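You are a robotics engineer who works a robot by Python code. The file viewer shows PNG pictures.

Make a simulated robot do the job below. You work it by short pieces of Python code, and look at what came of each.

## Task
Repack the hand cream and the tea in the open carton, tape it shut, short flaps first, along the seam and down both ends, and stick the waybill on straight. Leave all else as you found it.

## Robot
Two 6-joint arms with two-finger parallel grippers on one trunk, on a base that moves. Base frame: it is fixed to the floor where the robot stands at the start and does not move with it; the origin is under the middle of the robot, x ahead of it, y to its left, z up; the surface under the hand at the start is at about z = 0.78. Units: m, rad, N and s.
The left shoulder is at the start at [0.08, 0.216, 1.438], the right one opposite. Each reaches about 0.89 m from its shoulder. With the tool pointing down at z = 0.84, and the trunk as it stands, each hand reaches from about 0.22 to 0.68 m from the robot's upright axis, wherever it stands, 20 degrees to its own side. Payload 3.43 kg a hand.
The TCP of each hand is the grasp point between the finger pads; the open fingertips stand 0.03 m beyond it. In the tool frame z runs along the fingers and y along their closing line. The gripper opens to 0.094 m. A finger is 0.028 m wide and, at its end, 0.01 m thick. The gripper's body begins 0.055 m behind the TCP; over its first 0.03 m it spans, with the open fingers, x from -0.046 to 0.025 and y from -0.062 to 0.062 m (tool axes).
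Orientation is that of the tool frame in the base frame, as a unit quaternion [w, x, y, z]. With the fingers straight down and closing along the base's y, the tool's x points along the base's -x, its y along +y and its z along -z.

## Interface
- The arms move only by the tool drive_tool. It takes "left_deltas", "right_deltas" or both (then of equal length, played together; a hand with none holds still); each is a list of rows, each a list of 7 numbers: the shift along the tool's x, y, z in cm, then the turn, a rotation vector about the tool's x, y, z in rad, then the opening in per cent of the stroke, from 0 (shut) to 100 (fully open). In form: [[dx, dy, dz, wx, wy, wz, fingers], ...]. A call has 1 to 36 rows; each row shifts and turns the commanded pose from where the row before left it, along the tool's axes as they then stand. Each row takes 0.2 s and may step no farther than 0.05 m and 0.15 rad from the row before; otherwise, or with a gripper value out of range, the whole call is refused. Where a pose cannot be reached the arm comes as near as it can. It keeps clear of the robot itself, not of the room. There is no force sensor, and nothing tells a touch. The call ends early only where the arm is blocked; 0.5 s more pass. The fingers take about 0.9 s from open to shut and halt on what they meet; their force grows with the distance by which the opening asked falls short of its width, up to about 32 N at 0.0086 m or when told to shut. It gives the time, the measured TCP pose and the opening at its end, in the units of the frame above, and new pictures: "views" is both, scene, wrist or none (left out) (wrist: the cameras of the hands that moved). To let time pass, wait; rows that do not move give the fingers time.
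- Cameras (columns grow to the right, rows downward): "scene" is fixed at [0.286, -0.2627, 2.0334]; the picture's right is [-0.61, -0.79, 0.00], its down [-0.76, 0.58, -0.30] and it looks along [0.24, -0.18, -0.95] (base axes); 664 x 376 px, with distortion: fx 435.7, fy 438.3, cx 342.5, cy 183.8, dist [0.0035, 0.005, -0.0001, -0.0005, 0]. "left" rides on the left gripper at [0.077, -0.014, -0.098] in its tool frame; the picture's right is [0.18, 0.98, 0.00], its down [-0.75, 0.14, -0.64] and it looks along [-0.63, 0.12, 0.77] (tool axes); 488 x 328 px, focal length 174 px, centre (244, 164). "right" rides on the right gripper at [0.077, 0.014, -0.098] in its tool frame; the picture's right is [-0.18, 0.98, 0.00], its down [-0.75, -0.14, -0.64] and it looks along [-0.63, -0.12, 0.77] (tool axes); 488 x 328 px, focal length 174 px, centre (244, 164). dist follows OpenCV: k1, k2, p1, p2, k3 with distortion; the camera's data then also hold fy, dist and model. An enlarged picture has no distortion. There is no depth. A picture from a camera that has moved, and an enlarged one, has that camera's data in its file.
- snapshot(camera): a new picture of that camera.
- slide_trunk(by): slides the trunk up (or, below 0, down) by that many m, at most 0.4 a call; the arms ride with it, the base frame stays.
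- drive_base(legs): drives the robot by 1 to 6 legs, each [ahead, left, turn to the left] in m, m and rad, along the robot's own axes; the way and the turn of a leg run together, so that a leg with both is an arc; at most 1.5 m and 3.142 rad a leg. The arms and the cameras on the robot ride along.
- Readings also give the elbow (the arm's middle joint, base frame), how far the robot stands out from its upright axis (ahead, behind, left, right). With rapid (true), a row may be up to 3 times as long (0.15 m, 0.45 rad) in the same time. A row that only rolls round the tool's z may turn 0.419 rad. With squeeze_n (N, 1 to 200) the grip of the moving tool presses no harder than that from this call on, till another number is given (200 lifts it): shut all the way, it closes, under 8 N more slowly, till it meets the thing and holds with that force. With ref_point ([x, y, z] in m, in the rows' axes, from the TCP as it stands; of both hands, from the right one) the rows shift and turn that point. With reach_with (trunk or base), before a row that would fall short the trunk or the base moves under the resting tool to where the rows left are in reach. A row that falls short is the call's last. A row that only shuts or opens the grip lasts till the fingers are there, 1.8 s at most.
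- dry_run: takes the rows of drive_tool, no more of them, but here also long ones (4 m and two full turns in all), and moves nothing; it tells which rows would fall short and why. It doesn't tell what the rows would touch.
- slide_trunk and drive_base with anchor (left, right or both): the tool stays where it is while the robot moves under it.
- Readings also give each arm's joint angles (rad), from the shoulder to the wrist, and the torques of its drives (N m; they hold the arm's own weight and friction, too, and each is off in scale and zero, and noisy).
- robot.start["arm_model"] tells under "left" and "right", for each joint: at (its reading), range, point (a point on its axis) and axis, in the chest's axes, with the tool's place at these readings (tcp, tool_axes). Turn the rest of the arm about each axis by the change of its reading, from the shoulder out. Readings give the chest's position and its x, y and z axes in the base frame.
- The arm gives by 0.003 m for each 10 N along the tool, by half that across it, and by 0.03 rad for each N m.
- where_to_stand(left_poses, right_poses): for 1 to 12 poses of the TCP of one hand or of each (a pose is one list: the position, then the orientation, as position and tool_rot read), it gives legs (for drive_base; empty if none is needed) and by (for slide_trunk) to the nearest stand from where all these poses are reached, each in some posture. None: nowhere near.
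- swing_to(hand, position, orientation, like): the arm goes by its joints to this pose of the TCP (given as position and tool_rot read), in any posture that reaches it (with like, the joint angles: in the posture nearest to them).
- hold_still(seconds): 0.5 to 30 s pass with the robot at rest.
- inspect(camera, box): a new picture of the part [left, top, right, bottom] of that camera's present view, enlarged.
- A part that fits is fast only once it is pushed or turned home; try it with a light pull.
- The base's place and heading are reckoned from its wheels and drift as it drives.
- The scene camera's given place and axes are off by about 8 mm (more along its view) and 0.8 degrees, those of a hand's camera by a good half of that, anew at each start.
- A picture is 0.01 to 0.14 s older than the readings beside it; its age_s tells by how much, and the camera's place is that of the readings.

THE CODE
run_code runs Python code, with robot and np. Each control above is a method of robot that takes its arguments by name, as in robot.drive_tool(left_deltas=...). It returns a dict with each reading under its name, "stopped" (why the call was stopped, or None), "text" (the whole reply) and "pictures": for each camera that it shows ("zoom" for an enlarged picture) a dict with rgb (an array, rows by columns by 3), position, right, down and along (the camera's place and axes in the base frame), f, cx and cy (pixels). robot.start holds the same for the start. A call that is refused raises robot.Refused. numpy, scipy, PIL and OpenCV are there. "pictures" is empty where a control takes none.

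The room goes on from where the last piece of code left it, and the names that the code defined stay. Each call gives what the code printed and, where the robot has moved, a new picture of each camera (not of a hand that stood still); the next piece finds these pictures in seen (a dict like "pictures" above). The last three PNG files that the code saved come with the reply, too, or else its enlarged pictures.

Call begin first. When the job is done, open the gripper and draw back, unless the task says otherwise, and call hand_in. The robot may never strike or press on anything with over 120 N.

Request:
begin()

```text
The code runs in /workdir/runs/start0.
clock: 0.0
left_position: [0.4739, 0.128, 0.9724]
left_tool_rot: [0.001, 0.0, 1.0, 0.0]
left_opening: 0.0939
left_joint angles: [-0.218, 0.166, 0.0, 1.81, 0.0, -1.976, 0.218]
left_joint torques: [-0.33, 13.69, -0.65, 4.75, -0.11, -0.08, -0.12]
left_elbow: [0.1739, 0.1962, 1.0888]
right_position: [0.5078, -0.3863, 0.9633]
right_tool_rot: [0.0, 0.0, 1.0, 0.0]
right_opening: 0.094
right_joint angles: [0.379, 0.314, 0.0, 1.576, 0.0, -1.89, -0.379]
right_joint torques: [-0.03, 14.3, -1.09, 6.21, 0.07, -0.2, -0.05]
right_elbow: [0.2175, -0.2692, 1.1049]
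trunk travel left (down, up): [-0.769, 0.071]
robot x, y, heading: [-0.0014, -0.0009, -0.002]
stands out: [0.557, 0.332, 0.304, 0.448]
chest position: [-0.0003, 0.0003, 1.4381]
chest axes: [[1.0, 0.0, -0.0002], [0.0, 1.0, 0.0001], [0.0002, -0.0001, 1.0]]
at 0 s; pictures: scene, right, left
```

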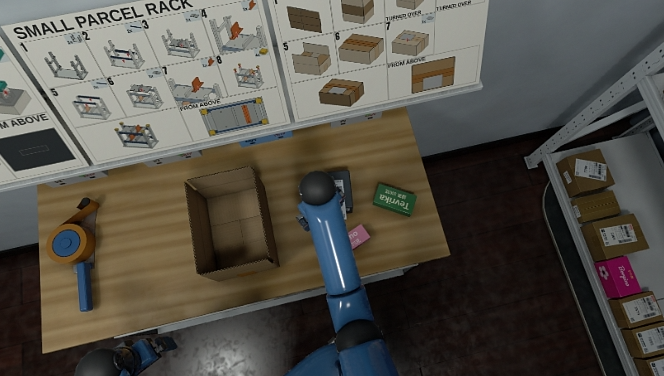

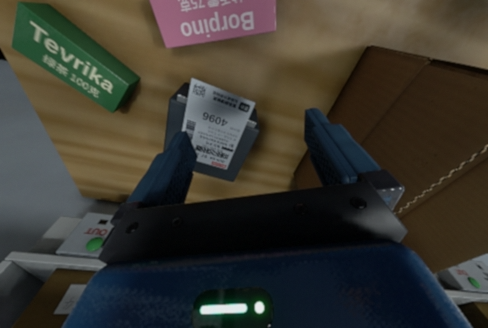

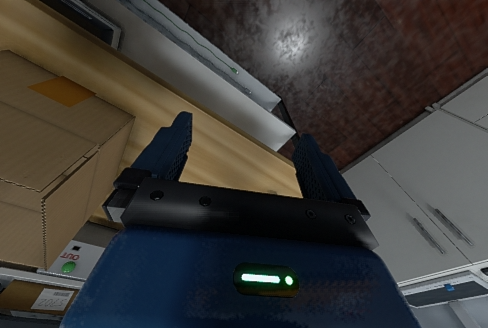

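```python
print(robot.start.keys())
print(robot.start['arm_model'])
for k,v in robot.start['pictures'].items():
    print(k,{a:b for a,b in v.items() if a!='rgb'})
from PIL import Image
def zoom(cam,box,name):
    r=robot.inspect(camera=cam,box=box)
    p=r['pictures']['zoom']
    Image.fromarray(p['rgb']).save(name)
    return p
z1=zoom('scene',[20,170,180,330],'a.png')
z2=zoom('scene',[160,140,320,300],'b.png')
z3=zoom('scene',[290,130,450,290],'c.png')
print(z1['rgb'].shape)
```

```text
dict_keys(['stopped', 'text', 'clock', 'left_position', 'left_tool_rot', 'left_opening', 'left_joint angles', 'left_joint torques', 'left_elbow', 'right_position', 'right_tool_rot', 'right_opening', 'right_joint angles', 'right_joint torques', 'right_elbow', 'trunk travel left (down, up)', 'robot x, y, heading', 'stands out', 'chest position', 'chest axes', 'pictures', 'arm_model'])
{'left': {'at': [-0.21834, 0.16563, 0.0, 1.8106, 0.0, -1.97624, 0.21834], 'range': [[-1.8675, 1.8675], [-1.15192, 2.16421], [0.0, 0.0], [0.03491, 2.56563], [-2.86234, 2.86234], [-2.00713, 2.00713], [-3.00197, 3.00197]], 'point': [[0.0797, 0.2157, 0.1021], [0.0797, 0.2157, 0.0002], [0.0972, 0.2118, -0.107], [0.1737, 0.1948, -0.3511], [0.2791, 0.1714, -0.3451], [0.4729, 0.1285, -0.2598], [0.4729, 0.1285, -0.3298]], 'axis': [[-0.0002, 0.0001, 1.0], [-0.2166, -0.9763, 0.0], [0.0, 0.0, 0.0], [-0.2166, -0.9763, 0.0], [-0.897, 0.199, -0.3946], [-0.2166, -0.9763, 0.0], [-0.0002, 0.0, 1.0]], 'slides': [False, False, False, False, False, False, False], 'tcp': [0.4729, 0.1285, -0.4648], 'tool_axes': [[-1.0, 0.0, -0.0002], [0.0, 1.0, 0.0], [0.0002, 0.0, -1.0]]}, 'right': {'at': [0.37856, 0.31364, 0.0, 1.57568, 0.0, -1.88949, -0.37839], 'range': [[-1.8675, 1.8675], [-1.15192, 2.16421], [0.0, 0.0], [0.03491, 2.56563], [-2.86234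, 2.86234], [-2.00713, 2.00713], [-3.00197, 3.00197]], 'point': [[0.0797, -0.2155, 0.1021], [0.0797, -0.2156, 0.0002], [0.1109, -0.228, -0.1032], [0.2164, -0.2699, -0.3331], [0.3168, -0.3099, -0.3364], [0.5074, -0.3856, -0.2687], [0.5074, -0.3856, -0.3387]], 'axis': [[0.0002, -0.0001, -1.0], [-0.3695, -0.9292, 0.0], [0.0, 0.0, 0.0], [-0.3695, -0.9292, 0.0], [0.8824, -0.3509, 0.3135], [-0.3696, -0.9292, 0.0], [0.0001, -0.0001, -1.0]], 'slides': [False, False, False, False, False, False, False], 'tcp': [0.5074, -0.3856, -0.4737], 'tool_axes': [[-1.0, 0.0001, -0.0001], [0.0001, 1.0, -0.0001], [0.0001, -0.0001, -1.0]]}}
scene {'position': array([ 0.286 , -0.2627,  2.0334]), 'right': array([-0.61  , -0.7924,  0.    ]), 'down': array([-0.7561,  0.5821, -0.2992]), 'along': array([ 0.2371, -0.1825, -0.9542]), 'f': 435.7, 'cx': 342.5, 'cy': 183.8, 'fy': 438.3, 'dist': array([ 0.0035,  0.005 , -0.0001, -0.0005,  0.    ]), 'model': 'radial', 'age_s': 0.107}
right {'position': array([ 0.4321, -0.3713,  1.0624]), 'right': array([ 1.856e-01,  9.826e-01, -2.000e-04]), 'down': array([ 0.7538, -0.1422,  0.6416]), 'along': array([ 0.6304, -0.1192, -0.7671]), 'f': 174.2, 'cx': 244.0, 'cy': 164.0, 'age_s': 0.035}
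left {'position': array([0.3965, 0.1138, 1.0699]), 'right': array([-0.1836,  0.983 , -0.001 ]), 'down': array([0.7537, 0.1414, 0.6418]), 'along': array([ 0.631 ,  0.1171, -0.7669]), 'f': 174.2, 'cx': 244.0, 'cy': 164.0, 'age_s': 0.022}
(377, 664, 3)
at 0 s; pictures: a.png, b.png, c.png
```

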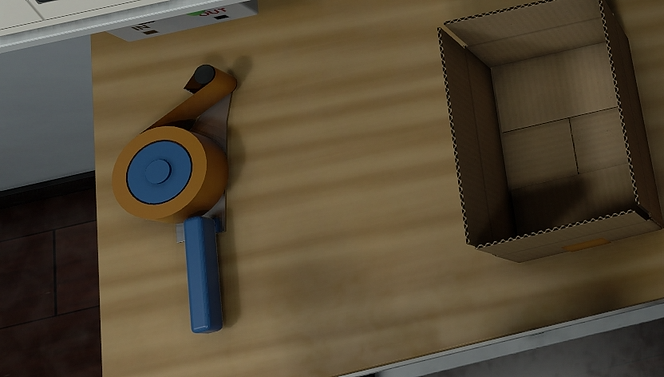

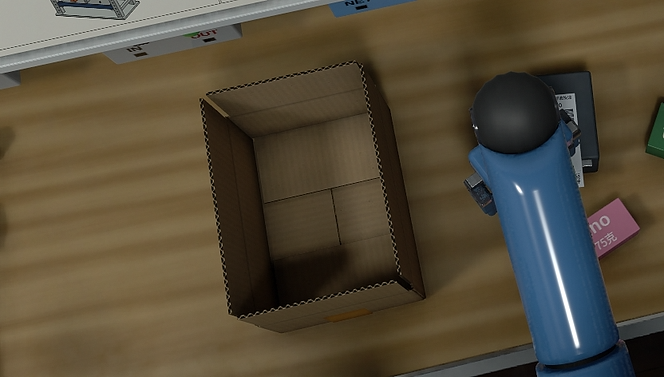

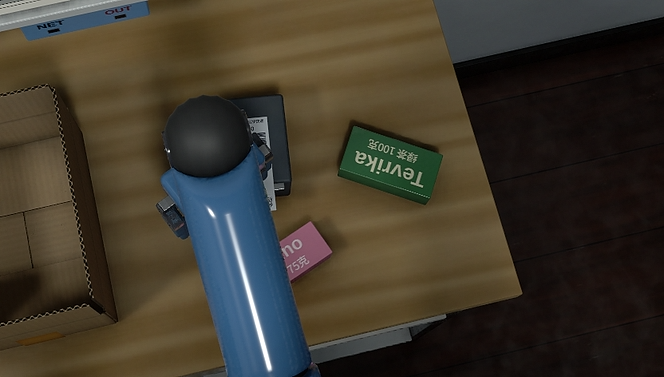

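```python
z1=zoom('scene',[270,0,490,125],'a.png')
z2=zoom('scene',[40,190,130,320],'b.png')
z3=zoom('scene',[0,0,280,170],'c.png')
import cv2
def ray(p,u,v):
    x=(u-p['cx'])/p['f']; y=(v-p['cy'])/p.get('fy',p['f'])
    if 'dist' in p and p['dist'] is not None:
        K=np.array([[p['f'],0,p['cx']],[0,p.get('fy',p['f']),p['cy']],[0,0,1.]])
        x,y=cv2.undistortPoints(np.array([[[u,v]]],float),K,np.array(p['dist']))[0,0]
    d=np.array(p['along'])+x*np.array(p['right'])+y*np.array(p['down'])
    return np.array(p['position']),d/np.linalg.norm(d)
def onz(p,u,v,z):
    o,d=ray(p,u,v); return o+d*(z-o[2])/d[2]
def proj(p,X):
    d=np.array(X)-np.array(p['position'])
    zc=d@np.array(p['along'])
    return np.array([p['cx']+p['f']*(d@np.array(p['right']))/zc,p['cy']+p.get('fy',p['f'])*(d@np.array(p['down']))/zc])
S=robot.start['pictures']['scene']
for n,(u,v) in dict(fl=(42,353),fr=(451,256),br=(407,108),bl=(38,187),tea=(395,197),cream=(358,237),gunroll=(68,243),gunh=(86,310),gunhead=(85,203),printer=(340,190)).items():
    print(n,onz(S,u,v,0.78).round(3))
print(z1.keys())
```

```text
fl [0.714 0.423 0.78 ]
fr [ 0.237 -0.617  0.78 ]
br [ 0.671 -0.819  0.78 ]
bl [1.146 0.227 0.78 ]
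tea [ 0.469 -0.602  0.78 ]
cream [ 0.442 -0.44   0.78 ]
gunroll [0.939 0.233 0.78 ]
gunh [0.741 0.279 0.78 ]
gunhead [1.016 0.139 0.78 ]
printer [ 0.587 -0.485  0.78 ]
dict_keys(['position', 'right', 'down', 'along', 'f', 'cx', 'cy', 'age_s', 'rgb'])
at 0 s; pictures: a.png, b.png, c.png
```

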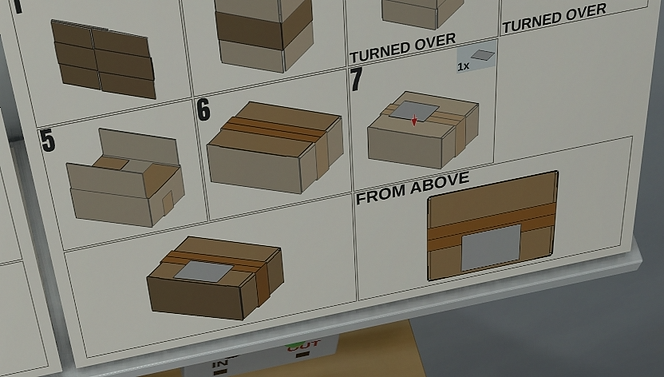

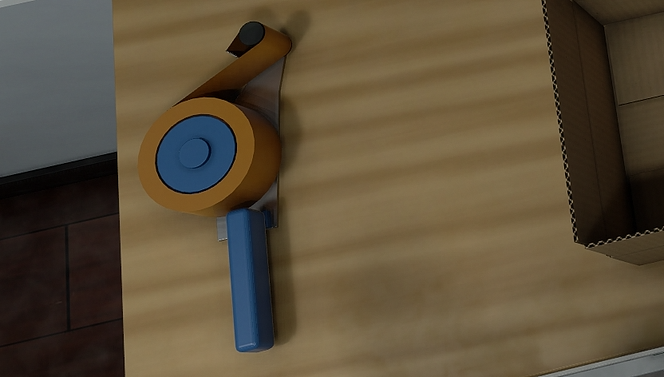

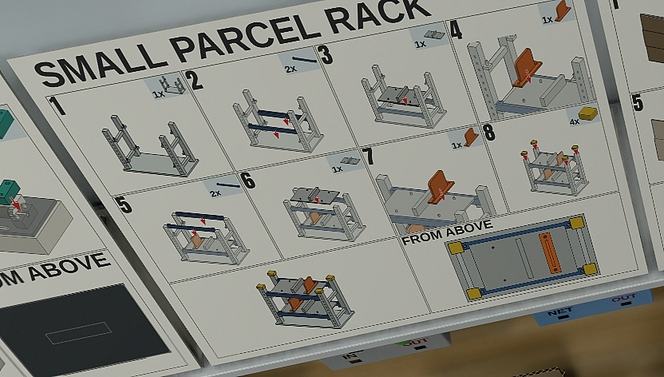

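```python
z1=zoom('scene',[400,45,480,100],'a.png')
z2=zoom('scene',[310,20,450,110],'b.png')
z3=zoom('right',[150,60,290,190],'c.png')
```

```text
at 0 s; pictures: a.png, b.png, c.png
```

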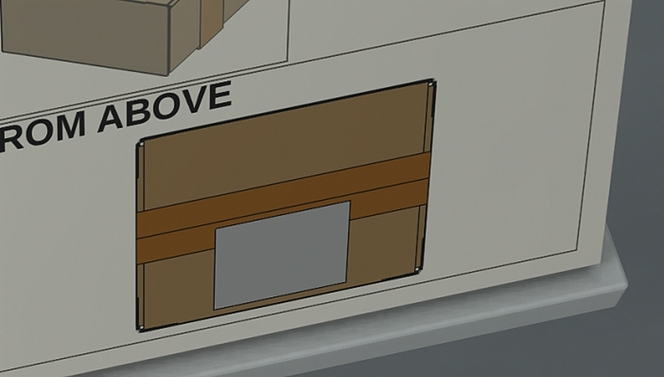

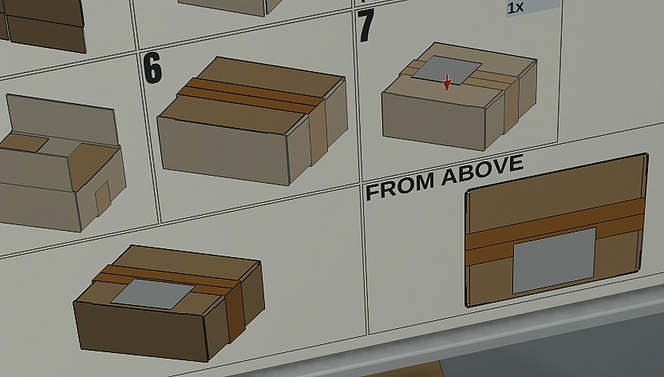

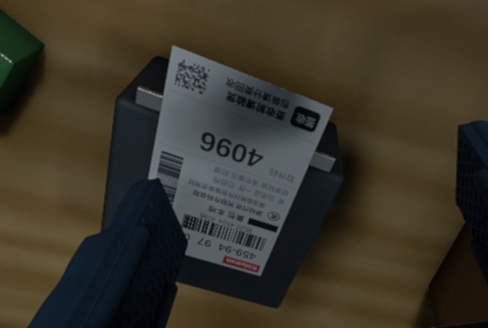

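```python
from scipy.spatial.transform import Rotation as Rot, Slerp
import time, pickle
def q2R(q): return Rot.from_quat([q[1],q[2],q[3],q[0]]).as_matrix()
def R2q(R):
    x,y,z,w=Rot.from_matrix(R).as_quat(); return [w,x,y,z]
st={'last':robot.start}
grip={'left':100.,'right':100.}
def upd(r):
    st['last']=r
    if r.get('stopped'): print('STOPPED:',r['stopped'])
    return r
def pose(h):
    r=st['last']; return np.array(r[h+'_position'],float),q2R(r[h+'_tool_rot'])
def mkrows(p0,R0,way,g0,step=0.03,astep=0.12):
    rows=[];p=np.array(p0,float);R=np.array(R0);g=g0
    for w in way:
        p1=np.array(w[0],float) if w[0] is not None else p.copy()
        R1=w[1] if len(w)>1 and w[1] is not None else R.copy()
        g1=w[2] if len(w)>2 and w[2] is not None else g
        s=w[3] if len(w)>3 and w[3] is not None else step
        rv=Rot.from_matrix(R.T@R1).as_rotvec()
        n=max(1,int(np.ceil(np.linalg.norm(p1-p)/s-1e-6)),int(np.ceil(np.linalg.norm(rv)/astep-1e-6)))
        dp=(p1-p)/n
        for i in range(n):
            rows.append(list(R.T@dp*100)+list(rv/n)+[float(g1)])
            R=R@Rot.from_rotvec(rv/n).as_matrix()
        p=p1;g=g1
    return [[float(x) for x in r] for r in rows],g
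def go(h,way,step=0.03,astep=0.12,dry=False,**kw):
    p,R=pose(h)
    rows,g=mkrows(p,R,way,grip[h],step,astep)
    if dry:
        r=robot.dry_run(**{h+'_deltas':rows[:36]}); print(r['text']); return r
    for i in range(0,len(rows),36):
        r=upd(robot.drive_tool(**{h+'_deltas':rows[i:i+36]},**kw))
        if r.get('stopped'): break
    grip[h]=g
    return r
def show(h):
    p,R=pose(h); r=st['last']
    print(h,'p',p.round(4),'x',R[:,0].round(3),'z',R[:,2].round(3),'open',r[h+'_opening'],'q',np.round(r[h+'_joint angles'],2),'tq',r[h+'_joint torques'])
def Rz(a): return Rot.from_euler('z',a).as_matrix()
RD=np.diag([-1.,1,-1])
r=go('left',[([0.45,0.15,1.12],RD)]); print(r['text'])
r=go('right',[([0.40,-0.42,1.12],RD)]); show('right')
```

```text
clock: 0.8
left_position: [0.4706, 0.1305, 0.9852]
left_tool_rot: [0.001, 0.0, 1.0, 0.0]
left_opening: 0.0939
left_joint angles: [-0.215, 0.169, 0.0, 1.843, 0.0, -2.012, 0.215]
left_joint torques: [-0.5, 14.31, -0.55, 4.52, -0.13, -0.1, -0.1]
left_elbow: [0.1751, 0.1939, 1.0853]
left hand out of reach, approached as far as the arm can: row 1 (row 1: joint 5 at its end (1 is at the shoulder); short by 0.013 m and 0.0 rad)
right_position: [0.508, -0.3864, 0.963]
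right_tool_rot: [0.0, 0.0, 1.0, 0.0]
right_opening: 0.094
right_joint angles: [0.379, 0.314, 0.0, 1.574, 0.0, -1.888, -0.379]
right_joint torques: [0.23, 14.29, -1.14, 6.37, 0.11, -0.14, -0.02]
right_elbow: [0.2175, -0.2692, 1.1049]
left joints allow a turn about the tool's z of: [3.142, -2.793]
trunk travel left (down, up): [-0.769, 0.071]
robot x, y, heading: [-0.0014, -0.0009, -0.002]
stands out: [0.558, 0.332, 0.304, 0.448]
chest position: [-0.0004, 0.0003, 1.4381]
chest axes: [[1.0, 0.0, -0.0002], [0.0, 1.0, 0.0], [0.0002, 0.0, 1.0]]
right p [ 0.484  -0.3939  0.9971] x [-1.  0.  0.] z [ 0.  0. -1.] open 0.094 q [ 0.41  0.29  0.    1.73  0.   -2.01 -0.41] tq [-0.21, 14.24, -1.04, 5.72, 0.02, -0.21, -0.01]
at 2 s; pictures: scene, right, left
```

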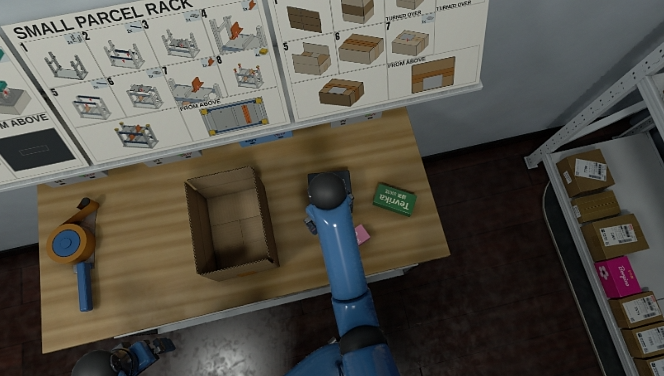

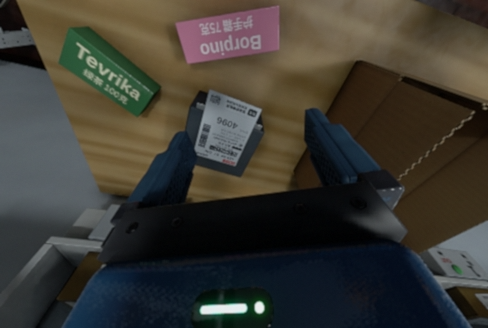

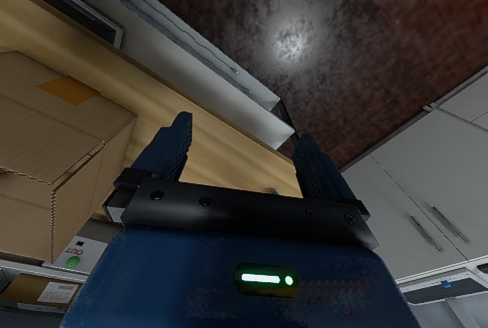

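```python
AM=robot.start['arm_model']
def fk(h,q,pts=False):
    m=AM[h]; T=np.eye(4); P=[]
    for i in range(7):
        a=np.array(m['axis'][i]); pt=np.array(m['point'][i])
        P.append((T@np.r_[pt,1])[:3])
        if np.linalg.norm(a)<0.5: continue
        a=a/np.linalg.norm(a)
        R=Rot.from_rotvec(a*(q[i]-m['at'][i])).as_matrix()
        Ti=np.eye(4);Ti[:3,:3]=R;Ti[:3,3]=pt-R@pt
        T=T@Ti
    p=(T@np.r_[m['tcp'],1])[:3]; R=T[:3,:3]@np.array(m['tool_axes']).T
    return (p,R,P) if pts else (p,R)
from scipy.optimize import least_squares
IDX=[0,1,3,4,5,6]
def chest():
    r=st['last']; return np.array(r['chest position']),np.array(r['chest axes']).T
def ik(h,p,R,q0=None,ch=None):
    c,C=ch if ch is not None else chest()
    pc=C.T@(np.array(p)-c); Rc=C.T@R
    q0=np.array(q0 if q0 is not None else st['last'][h+'_joint angles'],float)
    lo=np.array([AM[h]['range'][i][0] for i in IDX]);hi=np.array([AM[h]['range'][i][1] for i in IDX])
    def f(x):
        q=np.zeros(7);q[IDX]=x
        pp,RR=fk(h,q)
        return np.r_[pp-pc,0.3*Rot.from_matrix(RR.T@Rc).as_rotvec()]
    s=least_squares(f,np.clip(q0[IDX],lo+1e-4,hi-1e-4),bounds=(lo,hi),xtol=1e-6,ftol=1e-8,max_nfev=60)
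    q=np.zeros(7);q[IDX]=s.x
    return q,np.linalg.norm(s.fun),np.min(np.r_[s.x-lo,hi-s.x])
for h in ['left','right']:
    p,R=fk(h,st['last'][h+'_joint angles']); c,C=chest(); print(c+C@p,pose(h)[0])
r=upd(robot.slide_trunk(by=0.07)); print(r['text'])
def snap(cam,name=None,scale=1,rot=False):
    p=robot.snapshot(camera=cam)['pictures'][cam]
    if name:
        im=Image.fromarray(p['rgb'])
        if scale!=1: im=im.resize((int(im.width*scale),int(im.height*scale)),Image.LANCZOS)
        im.save(name)
    return p
S0=robot.start['pictures']['scene']
zc=zoom('scene',[170,150,300,290],'a.png')
print({a:b for a,b in zc.items() if a!='rgb'})
```

```text
[0.47075686 0.12936367 0.98520075] [0.4711 0.1288 0.9848]
[ 0.48285185 -0.39246857  0.99811606] [ 0.484  -0.3939  0.9971]
clock: 3.0
left_position: [0.4714, 0.1288, 1.0535]
left_tool_rot: [0.001, 0.0, 1.0, 0.0]
left_opening: 0.0939
left_joint angles: [-0.216, 0.173, 0.0, 1.845, 0.0, -2.018, 0.216]
left_joint torques: [-0.69, 14.83, -0.55, 5.32, -0.08, -0.23, -0.08]
left_elbow: [0.1741, 0.1981, 1.1556]
right_position: [0.4845, -0.3936, 1.0665]
right_tool_rot: [0.0, 0.0, 1.0, 0.0]
right_opening: 0.094
right_joint angles: [0.414, 0.288, 0.0, 1.726, 0.0, -2.014, -0.414]
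right_joint torques: [0.3, 13.13, -1.0, 6.29, 0.13, -0.27, 0.0]
right_elbow: [0.2052, -0.2732, 1.1691]
trunk travel left (down, up): [-0.839, 0.001]
robot x, y, heading: [-0.0014, -0.0009, -0.002]
stands out: [0.536, 0.332, 0.304, 0.455]
chest position: [0.0009, 0.0003, 1.5061]
chest axes: [[1.0, 0.0, -0.0002], [0.0, 1.0, 0.0], [0.0002, 0.0, 1.0]]
{'position': array([ 0.286 , -0.2627,  2.0334]), 'right': array([-0.61  , -0.7924,  0.    ]), 'down': array([-0.7561,  0.5821, -0.2992]), 'along': array([ 0.2371, -0.1825, -0.9542]), 'f': 1179.3, 'cx': 622.6, 'cy': 90.9, 'age_s': 0.071}
at 3 s; pictures: scene, right, left, a.png
```

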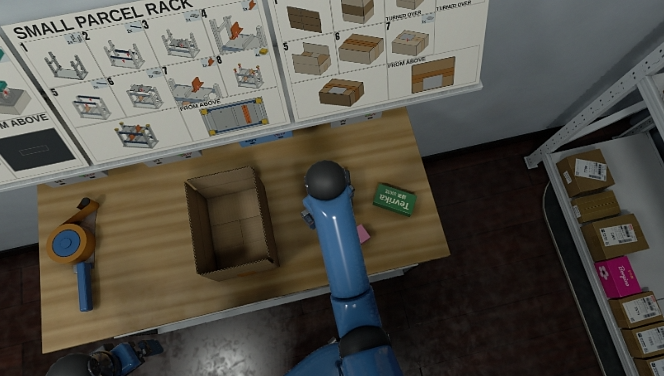

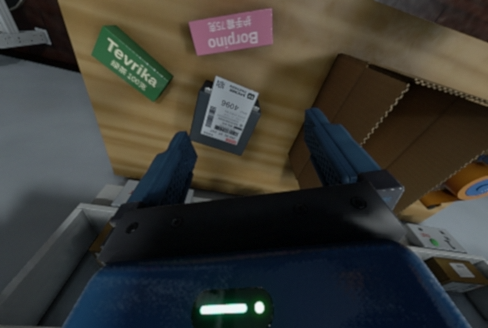

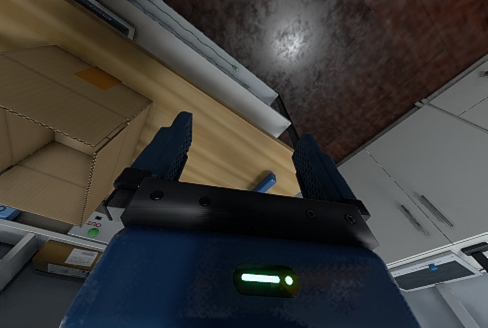

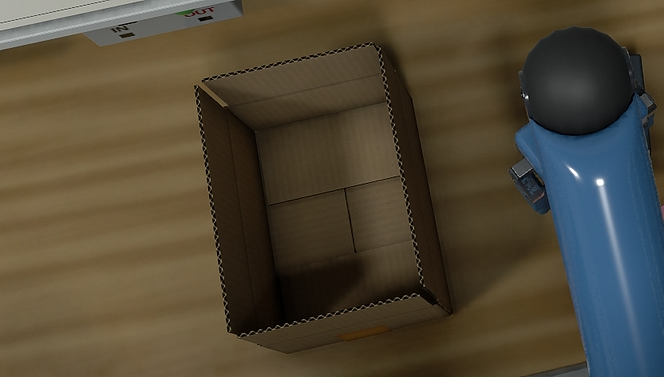

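```python
zl=zoom('left',[0,30,200,260],'a.png')
zr=zoom('right',[270,30,488,260],'b.png')
print({a:b for a,b in zl.items() if a!='rgb'},zl['rgb'].shape)
def tri(obs):
    A=np.zeros((3,3));b=np.zeros(3)
    rs=[ray(p,u,v) for p,u,v in obs]
    for o,d in rs:
        M=np.eye(3)-np.outer(d,d);A+=M;b+=M@o
    X=np.linalg.solve(A,b)
    return X,[round(float(np.linalg.norm(np.cross(X-o,d))),4) for o,d in rs]
print(onz(zc,290,353,0.78),onz(zc,452,314,0.78),onz(zc,412,97,0.78))
print(onz(zc,256,131,0.785),onz(zc,386,103,0.785))
```

```text
{'position': array([0.3955, 0.115 , 1.1525]), 'right': array([-0.184 ,  0.9829,  0.0012]), 'down': array([0.7547, 0.1405, 0.6409]), 'along': array([ 0.6298,  0.1189, -0.7676]), 'f': 248.5, 'cx': 348.0, 'cy': 191.1, 'age_s': 0.053} (328, 488, 3)
[ 0.58206172 -0.05350809  0.78      ] [ 0.51205887 -0.21030741  0.78      ] [ 0.73467194 -0.3125107   0.78      ]
[ 0.80512304 -0.15445153  0.785     ] [ 0.74469343 -0.28558772  0.785     ]
at 3 s; pictures: a.png, b.png
```

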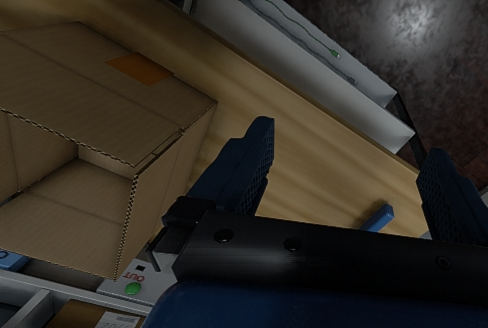

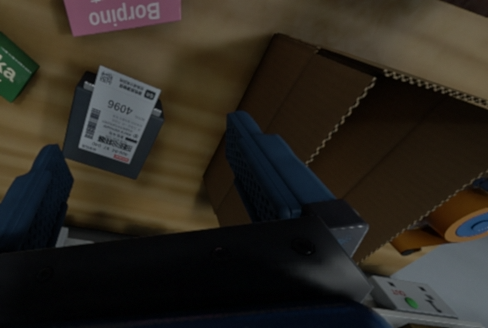

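```python
TH=np.radians(-24.6)
def B(X):  # base-> bench
    return Rz(-TH)@np.array(X)
def W(X):
    return Rz(TH)@np.array(X,float)
def T(n,obs):
    X,e=tri(obs); print(n,X.round(4),'bench',B(X).round(4),e); return X
T('bot NL',[(zc,290,353),(zl,217,102)])
T('bot NR',[(zc,452,314),(zl,78,21),(zr,276,33)])
T('bot FR',[(zc,412,97),(zr,203,177)])
T('longL top near',[(zc,229,333),(zl,136,175)])
T('longL top far',[(zc,196,86),(zl,116,279)])
T('short near top L',[(zc,238,337),(zl,134,166)])
T('short near top R',[(zc,420,295),(zr,384,70)])
T('longR top near',[(zc,424,287),(zr,376,77)])
T('crease NR',[(zc,437,303),(zr,321,47)])
T('crease NL',[(zc,260,345),(zl,182,132)])
```

```text
bot NL [ 0.5769 -0.0549  0.7721] bench [0.5473 0.1902 0.7721] [0.0073, 0.0073]
bot NR [ 0.4992 -0.2109  0.776 ] bench [0.5417 0.0161 0.776 ] [0.0134, 0.006, 0.0074]
bot FR [ 0.7466 -0.31    0.7404] bench [0.8079 0.0289 0.7404] [0.0046, 0.0046]
longL top near [ 0.5791 -0.0549  0.9618] bench [0.5494 0.1911 0.9618] [0.0089, 0.0089]
longL top far [ 0.798  -0.1552  0.9561] bench [0.7902 0.1911 0.9561] [0.0108, 0.0108]
short near top L [ 0.5727 -0.058   0.9564] bench [0.5449 0.1856 0.9564] [0.0087, 0.0087]
short near top R [ 0.5036 -0.2024  0.9545] bench [0.5422 0.0257 0.9545] [0.0088, 0.0088]
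longR top near [ 0.5067 -0.2093  0.9578] bench [0.5479 0.0206 0.9578] [0.0088, 0.0088]
crease NR [ 0.5023 -0.2072  0.8742] bench [0.543  0.0207 0.8742] [0.0103, 0.0103]
crease NL [ 0.5757 -0.0544  0.8766] bench [0.5461 0.1902 0.8766] [0.008, 0.008]
at 3 s; pictures: none, as the robot has not moved
```

```python
r=upd(robot.drive_base(legs=[[0,0,TH],[0.05,0.33,0]])); print(r['text'])
print(B(pose('left')[0]),B(pose('right')[0]))
```

```text
clock: 6.9
left_position: [0.6641, 0.2048, 1.0551]
left_tool_rot: [-0.001, 0.209, 0.978, 0.0]
left_opening: 0.0939
left_joint angles: [-0.216, 0.171, 0.0, 1.847, 0.0, -2.018, 0.216]
left_joint torques: [-0.5, 14.24, -0.49, 5.18, 0.0, -0.15, -0.06]
left_elbow: [0.4208, 0.3824, 1.1568]
right_position: [0.4611, -0.2794, 1.0686]
right_tool_rot: [-0.001, 0.208, 0.978, -0.001]
right_opening: 0.094
right_joint angles: [0.415, 0.288, 0.0, 1.73, 0.0, -2.018, -0.415]
right_joint torques: [0.17, 14.08, -1.01, 6.18, 0.01, -0.18, 0.02]
right_elbow: [0.2561, -0.0569, 1.1691]
trunk travel left (down, up): [-0.838, 0.002]
robot x, y, heading: [0.1783, 0.279, -0.42]
stands out: [0.536, 0.405, 0.358, 0.454]
chest position: [0.1799, 0.2793, 1.506]
chest axes: [[0.9128, -0.4083, -0.0003], [0.4083, 0.9128, -0.0015], [0.0009, 0.0012, 1.0]]
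[0.51856939 0.46266363 1.0551    ] [ 0.53555762 -0.0620935   1.0686    ]
at 7 s; pictures: scene, right, left
```

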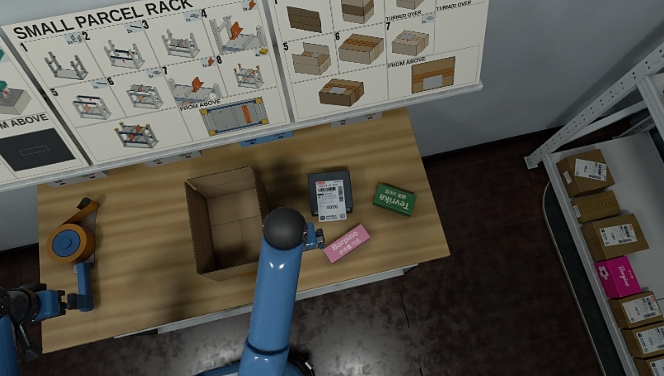

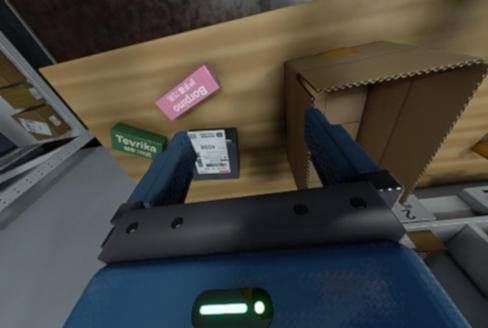

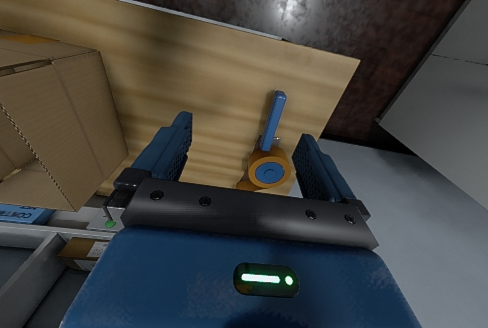

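```python
def Ry(a): return Rot.from_euler('y',a).as_matrix()
def Rx(a): return Rot.from_euler('x',a).as_matrix()
d2r=np.pi/180
def Rt(yaw=0,pitch=0,roll=0):
    # bench frame: down, tipped forward by pitch (deg), yawed, rolled about tool z
    return Rz(yaw*d2r)@Ry(-pitch*d2r)@RD@Rz(roll*d2r)
def poseB(h):
    p,R=pose(h); return B(p),Rz(-TH)@R
def toW(way):
    out=[]
    for w in way:
        w=list(w)+[None]*(4-len(w))
        out.append((None if w[0] is None else W(w[0]),None if w[1] is None else Rz(TH)@w[1],w[2],w[3]))
    return out
def goB(h,way,**kw):
    r=go(h,toW(way),**kw)
    if 'out of reach' in r['text'] or 'blocked' in r['text']:
        print([l for l in r['text'].split('\n') if 'out of reach' in l or 'blocked' in l])
    return r
def showB(h):
    p,R=poseB(h); r=st['last']
    print(h,'p',p.round(4),'x',R[:,0].round(3),'z',R[:,2].round(3),'open',r[h+'_opening'],'q',np.round(r[h+'_joint angles'],2),'tq',r[h+'_joint torques'])
def ikB(h,p,R,q0=None,ch=None):
    return ik(h,W(p),Rz(TH)@R,q0,ch)
def camB(p):
    o=dict(p)
    for k in ['position','right','down','along']: o[k]=B(p[k])
    return o
print(ikB('left',[0.6,0.5,1.1],Rt(0,50)))
goB('left',[([0.6,0.5,1.1],Rt(0,50))]); showB('left')
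L1=camB(snap('left','a.png',2))
```

```text
(array([-0.14887638, -0.06286789,  0.        ,  2.03471155, -0.12096815,
       -1.10695777,  0.14358957]), np.float64(1.2303537476337332e-12), np.float64(0.5309184485812422))
left p [0.5991 0.4961 1.0982] x [-0.643  0.005 -0.766] z [ 0.766  0.002 -0.643] open 0.0939 q [-0.15 -0.07  0.    2.04 -0.13 -1.1   0.14] tq [0.08, 10.1, -0.61, 5.78, -0.15, 1.02, -0.15]
at 9 s; pictures: scene, left, a.png
```

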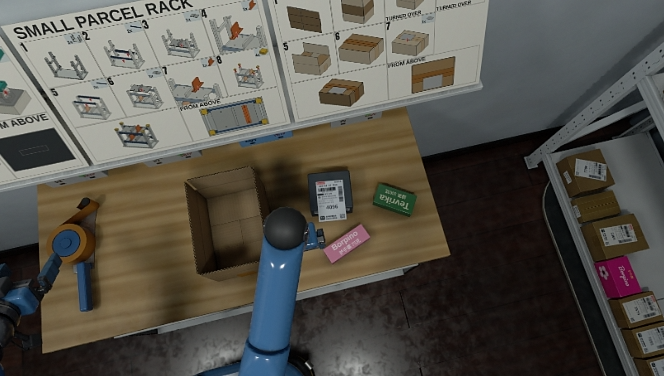

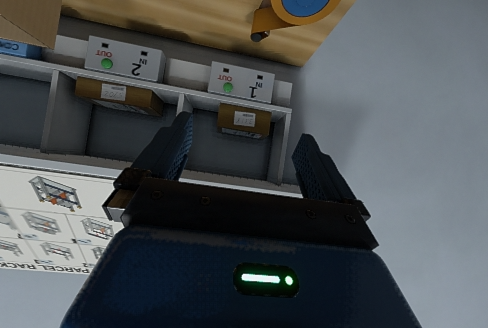

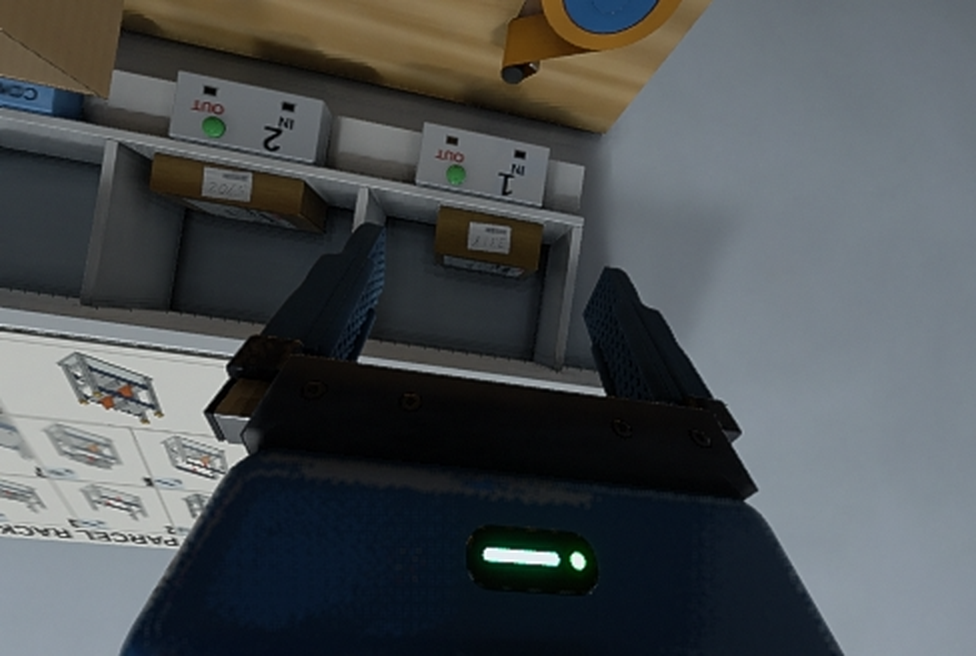

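```python
SB=camB(S0)
for n,(u,v,z) in dict(roll=(66,243,0.84),hend=(86,310,0.82),head=(84,203,0.84)).items(): print(n,onz(SB,u,v,z).round(3))
goB('left',[([0.62,0.40,1.02],Rt(0,35))]); showB('left')
L2=camB(snap('left','a.png',2))
goB('left',[([0.72,0.53,0.95],Rt(0,0))]); showB('left')
L3=camB(snap('left','b.png',2))
```

```text
roll [0.74  0.574 0.84 ]
hend [0.552 0.541 0.82 ]
head [0.843 0.52  0.84 ]
left p [0.6206 0.4018 1.0207] x [-0.819 -0.006 -0.574] z [ 0.574  0.002 -0.819] open 0.0939 q [-0.37  0.13  0.    1.67 -0.22 -1.23  0.38] tq [-0.25, 14.15, -0.75, 6.43, -0.25, 0.69, -0.08]
['left hand out of reach, approached as far as the arm can: row 6 (row 6: the arm is stretched; short by 0.004 m and 0.017 rad)']
left p [0.7173 0.5287 0.9533] x [-1.     0.006 -0.017] z [ 0.017 -0.004 -1.   ] open 0.0939 q [-0.03  0.92  0.    0.26  0.   -1.15  0.02] tq [-0.38, 24.58, -0.53, 4.35, -0.09, -0.18, -0.09]
at 14 s; pictures: scene, left, a.png, b.png
```

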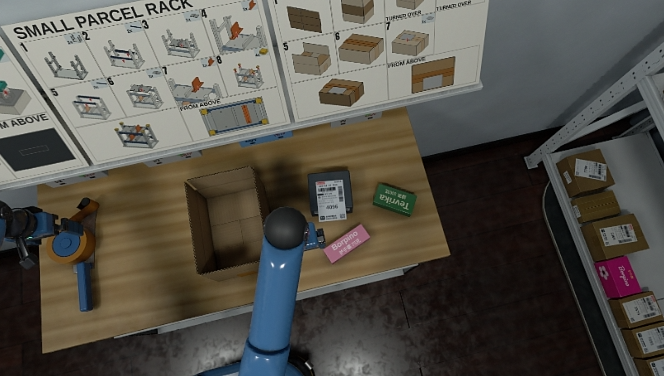

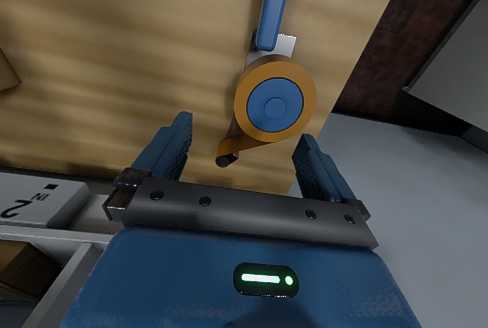

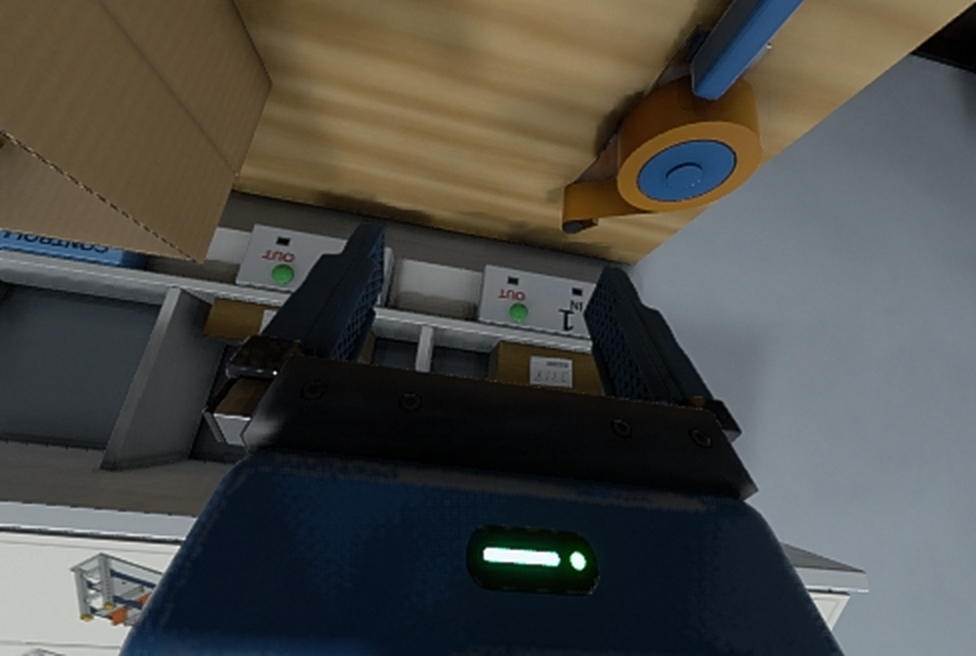

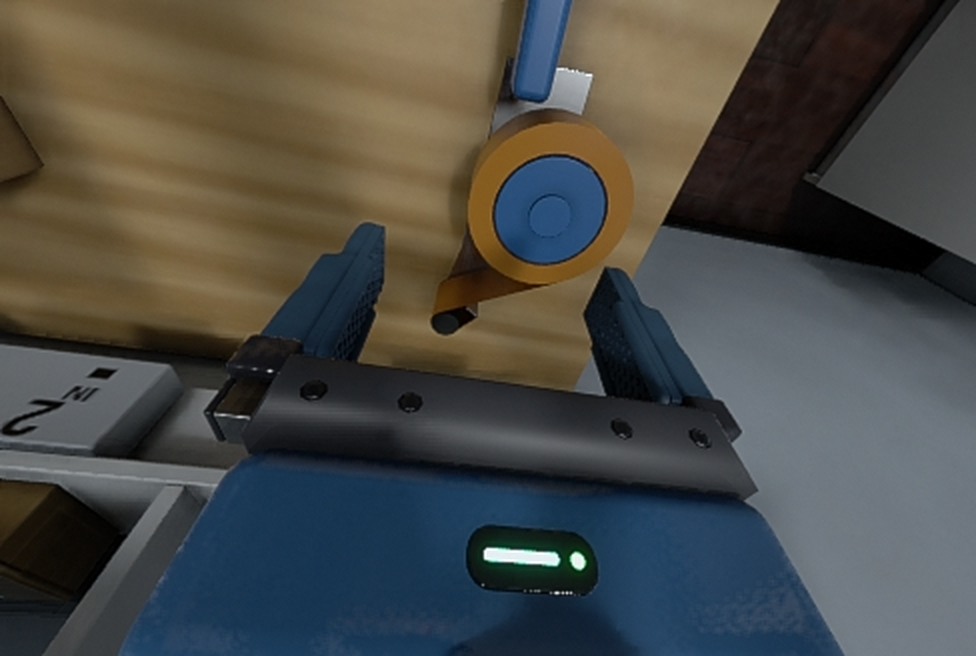

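```python
g1=camB(zoom('left',[195,0,335,180],'a.png'))
g2=camB(zoom('left',[200,125,270,175],'b.png'))
g3=camB(zoom('left',[235,15,315,70],'c.png'))
```

```text
at 14 s; pictures: a.png, b.png, c.png
```

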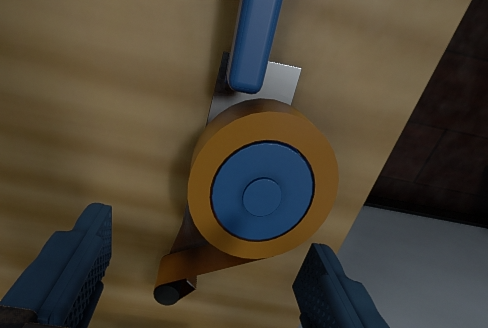

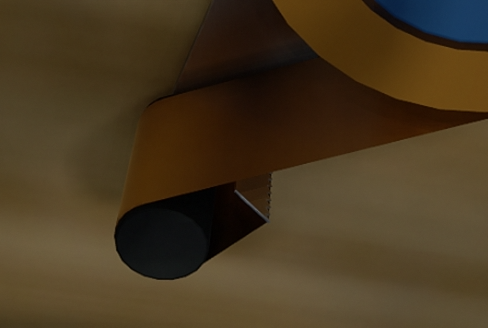

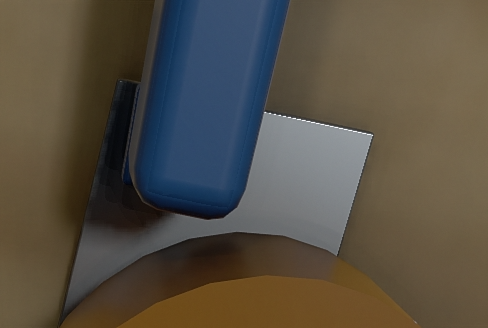

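```python
goB('left',[([0.66,0.53,1.03],Rt(0,0))]); showB('left')
r=upd(robot.slide_trunk(by=-0.05)); showB('left'); showB('right')
for p,R in [([0.74,0.50,0.93],Rt(0,-10)),([0.76,0.47,0.92],Rt(70,0)),([0.70,0.58,0.92],Rt(-70,10)),([0.62,0.50,0.9],Rt(60,20))]:
    print(ikB('left',p,R))
```

```text
left p [0.6598 0.5281 1.0315] x [-1.    -0.004  0.   ] z [-0.     0.002 -1.   ] open 0.0939 q [-0.04  0.53  0.    1.22 -0.   -1.75  0.03] tq [-0.17, 21.32, -0.63, 5.11, -0.12, -0.21, -0.1]
left p [0.6596 0.5281 0.9805] x [-1.    -0.004  0.   ] z [-0.     0.002 -1.   ] open 0.0939 q [-0.04  0.53  0.    1.23 -0.   -1.76  0.03] tq [-0.27, 20.21, -0.86, 5.09, -0.14, -0.01, -0.08]
right p [ 0.534  -0.0631  1.0175] x [-1.    -0.01   0.002] z [-0.002 -0.    -1.   ] open 0.094 q [ 0.42  0.29  0.    1.73  0.   -2.02 -0.42] tq [0.35, 13.33, -0.97, 5.93, 0.08, -0.07, 0.02]
(array([-0.07378947,  0.99819189,  0.        ,  0.21781788,  0.01142646,
       -1.32309845,  0.06233375]), np.float64(0.03756815708266212), np.float64(0.1829078792270035))
(array([-1.22162241e-01,  9.80405341e-01,  0.00000000e+00,  2.17808831e-01,
        1.01316926e-05, -1.14583387e+00,  1.33546776e+00]), np.float64(0.03127851493386525), np.float64(0.18289883144156502))
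(array([ 0.11705384,  0.68026091,  0.        ,  0.75985306,  0.1725059 ,
       -1.40379684, -1.37283421]), np.float64(4.343925655183218e-10), np.float64(0.6033331620485733))
(array([-0.22934596,  0.33186572,  0.        ,  1.24444758, -0.33413781,
       -1.47417971,  1.28343501]), np.float64(3.1231735307920684e-14), np.float64(0.5329502933227399))
at 16 s; pictures: scene, right, left
```

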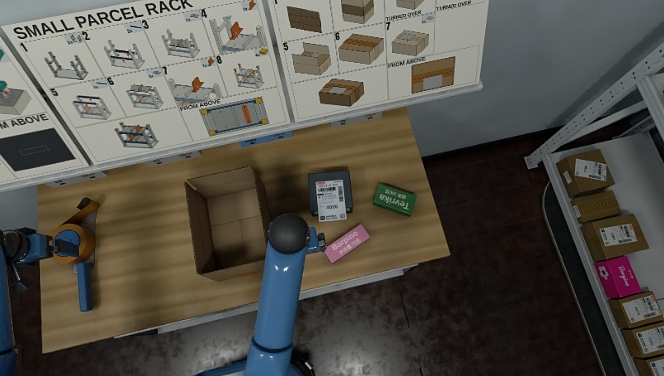

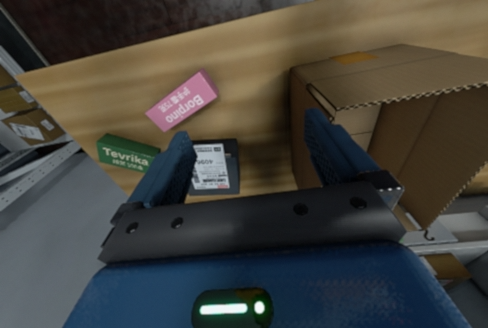

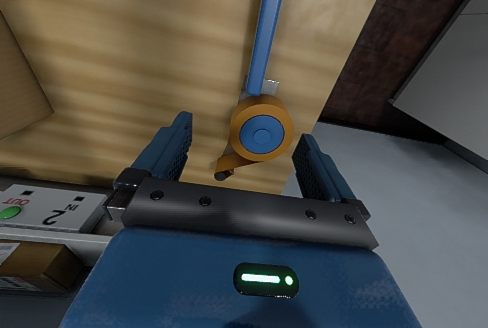

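```python
r=upd(robot.drive_base(legs=[[0.05,0.0,0]])); print(r['robot x, y, heading'],r['stands out'])
def zoomAt(cam,X,half,name=None):
    p=camB(robot.snapshot(camera=cam)['pictures'][cam])
    u,v=proj(p,X); H,Wd=p['rgb'].shape[:2]
    hw=half;hh=half*H/Wd
    u=min(max(u,hw),Wd-hw);v=min(max(v,hh),H-hh)
    z=camB(robot.inspect(camera=cam,box=[int(u-hw),int(v-hh),int(u+hw),int(v+hh)])['pictures']['zoom'])
    if name: save(z,name)
    return z
def save(z,name,scale=2,grid=False,gain=1.0):
    a=z['rgb']
    if gain!=1: a=(255*(a/255.)**(1/gain)).astype(np.uint8)
    im=Image.fromarray(a); im=im.resize((int(im.width*scale),int(im.height*scale)),Image.LANCZOS); im.save(name)
def sheet(zs,name,cols=2,scale=1,gain=1.3):
    H=max(z['rgb'].shape[0] for z in zs);Wd=max(z['rgb'].shape[1] for z in zs)
    rows=(len(zs)+cols-1)//cols
    A=np.zeros((rows*H,cols*Wd,3),np.uint8)
    for i,z in enumerate(zs):
        a=z['rgb'];A[(i//cols)*H:(i//cols)*H+a.shape[0],(i%cols)*Wd:(i%cols)*Wd+a.shape[1]]=a
    save({'rgb':A},name,scale,gain=gain)
G={}
goB('left',[([0.77,0.50,0.94],Rt(0,-10))]); showB('left')
G['h1']=zoomAt('left',[0.83,0.53,0.81],50); G['w1']=camB(snap('left'))
goB('left',[([0.76,0.60,0.94],Rt(-60,5))]); showB('left')
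G['h2']=zoomAt('left',[0.83,0.53,0.81],50); G['w2']=camB(snap('left'))
goB('left',[([0.75,0.47,0.94],Rt(60,0))]); showB('left')
G['h3']=zoomAt('left',[0.83,0.53,0.81],50); G['w3']=camB(snap('left'))
for i,n in zip('123','abc'): sheet([G['w'+i],G['h'+i]],n+'.png',scale=1.5)
```

```text
[0.2251, 0.2575, -0.422] [0.661, 0.397, 0.358, 0.455]
STOPPED: stopped in row 2 (left hand): the arm was blocked; the commanded pose is now the measured one
['stopped in row 2 (left hand): the arm was blocked; the commanded pose is now the measured one']
left p [0.7224 0.5201 0.9679] x [-0.999 -0.002  0.044] z [-0.044  0.003 -0.999] open 0.0939 q [-0.05  0.61  0.    1.04  0.   -1.7   0.05] tq [0.04, 23.62, -0.45, 5.02, -0.1, -0.13, -0.1]
STOPPED: stopped in row 5 (left hand): the arm was blocked; the commanded pose is now the measured one
['stopped in row 5 (left hand): the arm was blocked; the commanded pose is now the measured one']
left p [0.7269 0.5444 0.959 ] x [-0.931  0.366  0.005] z [-0.012 -0.016 -1.   ] open 0.0939 q [-0.    0.59  0.    1.06  0.02 -1.66 -0.38] tq [-0.34, 22.22, -0.8, 5.01, -0.12, -0.11, -0.07]
STOPPED: stopped in row 10 (left hand): the arm was blocked; the commanded pose is now the measured one
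['stopped in row 10 (left hand): the arm was blocked; the commanded pose is now the measured one']
left p [0.7294 0.4975 0.9431] x [-0.791 -0.611  0.011] z [-0.004 -0.012 -1.   ] open 0.0939 q [-0.09  0.6   0.    0.98  0.01 -1.59  0.74] tq [-0.32, 22.55, -0.78, 4.82, -0.08, -0.16, -0.11]
at 24 s; pictures: scene, right, left, a.png, b.png, c.png
```

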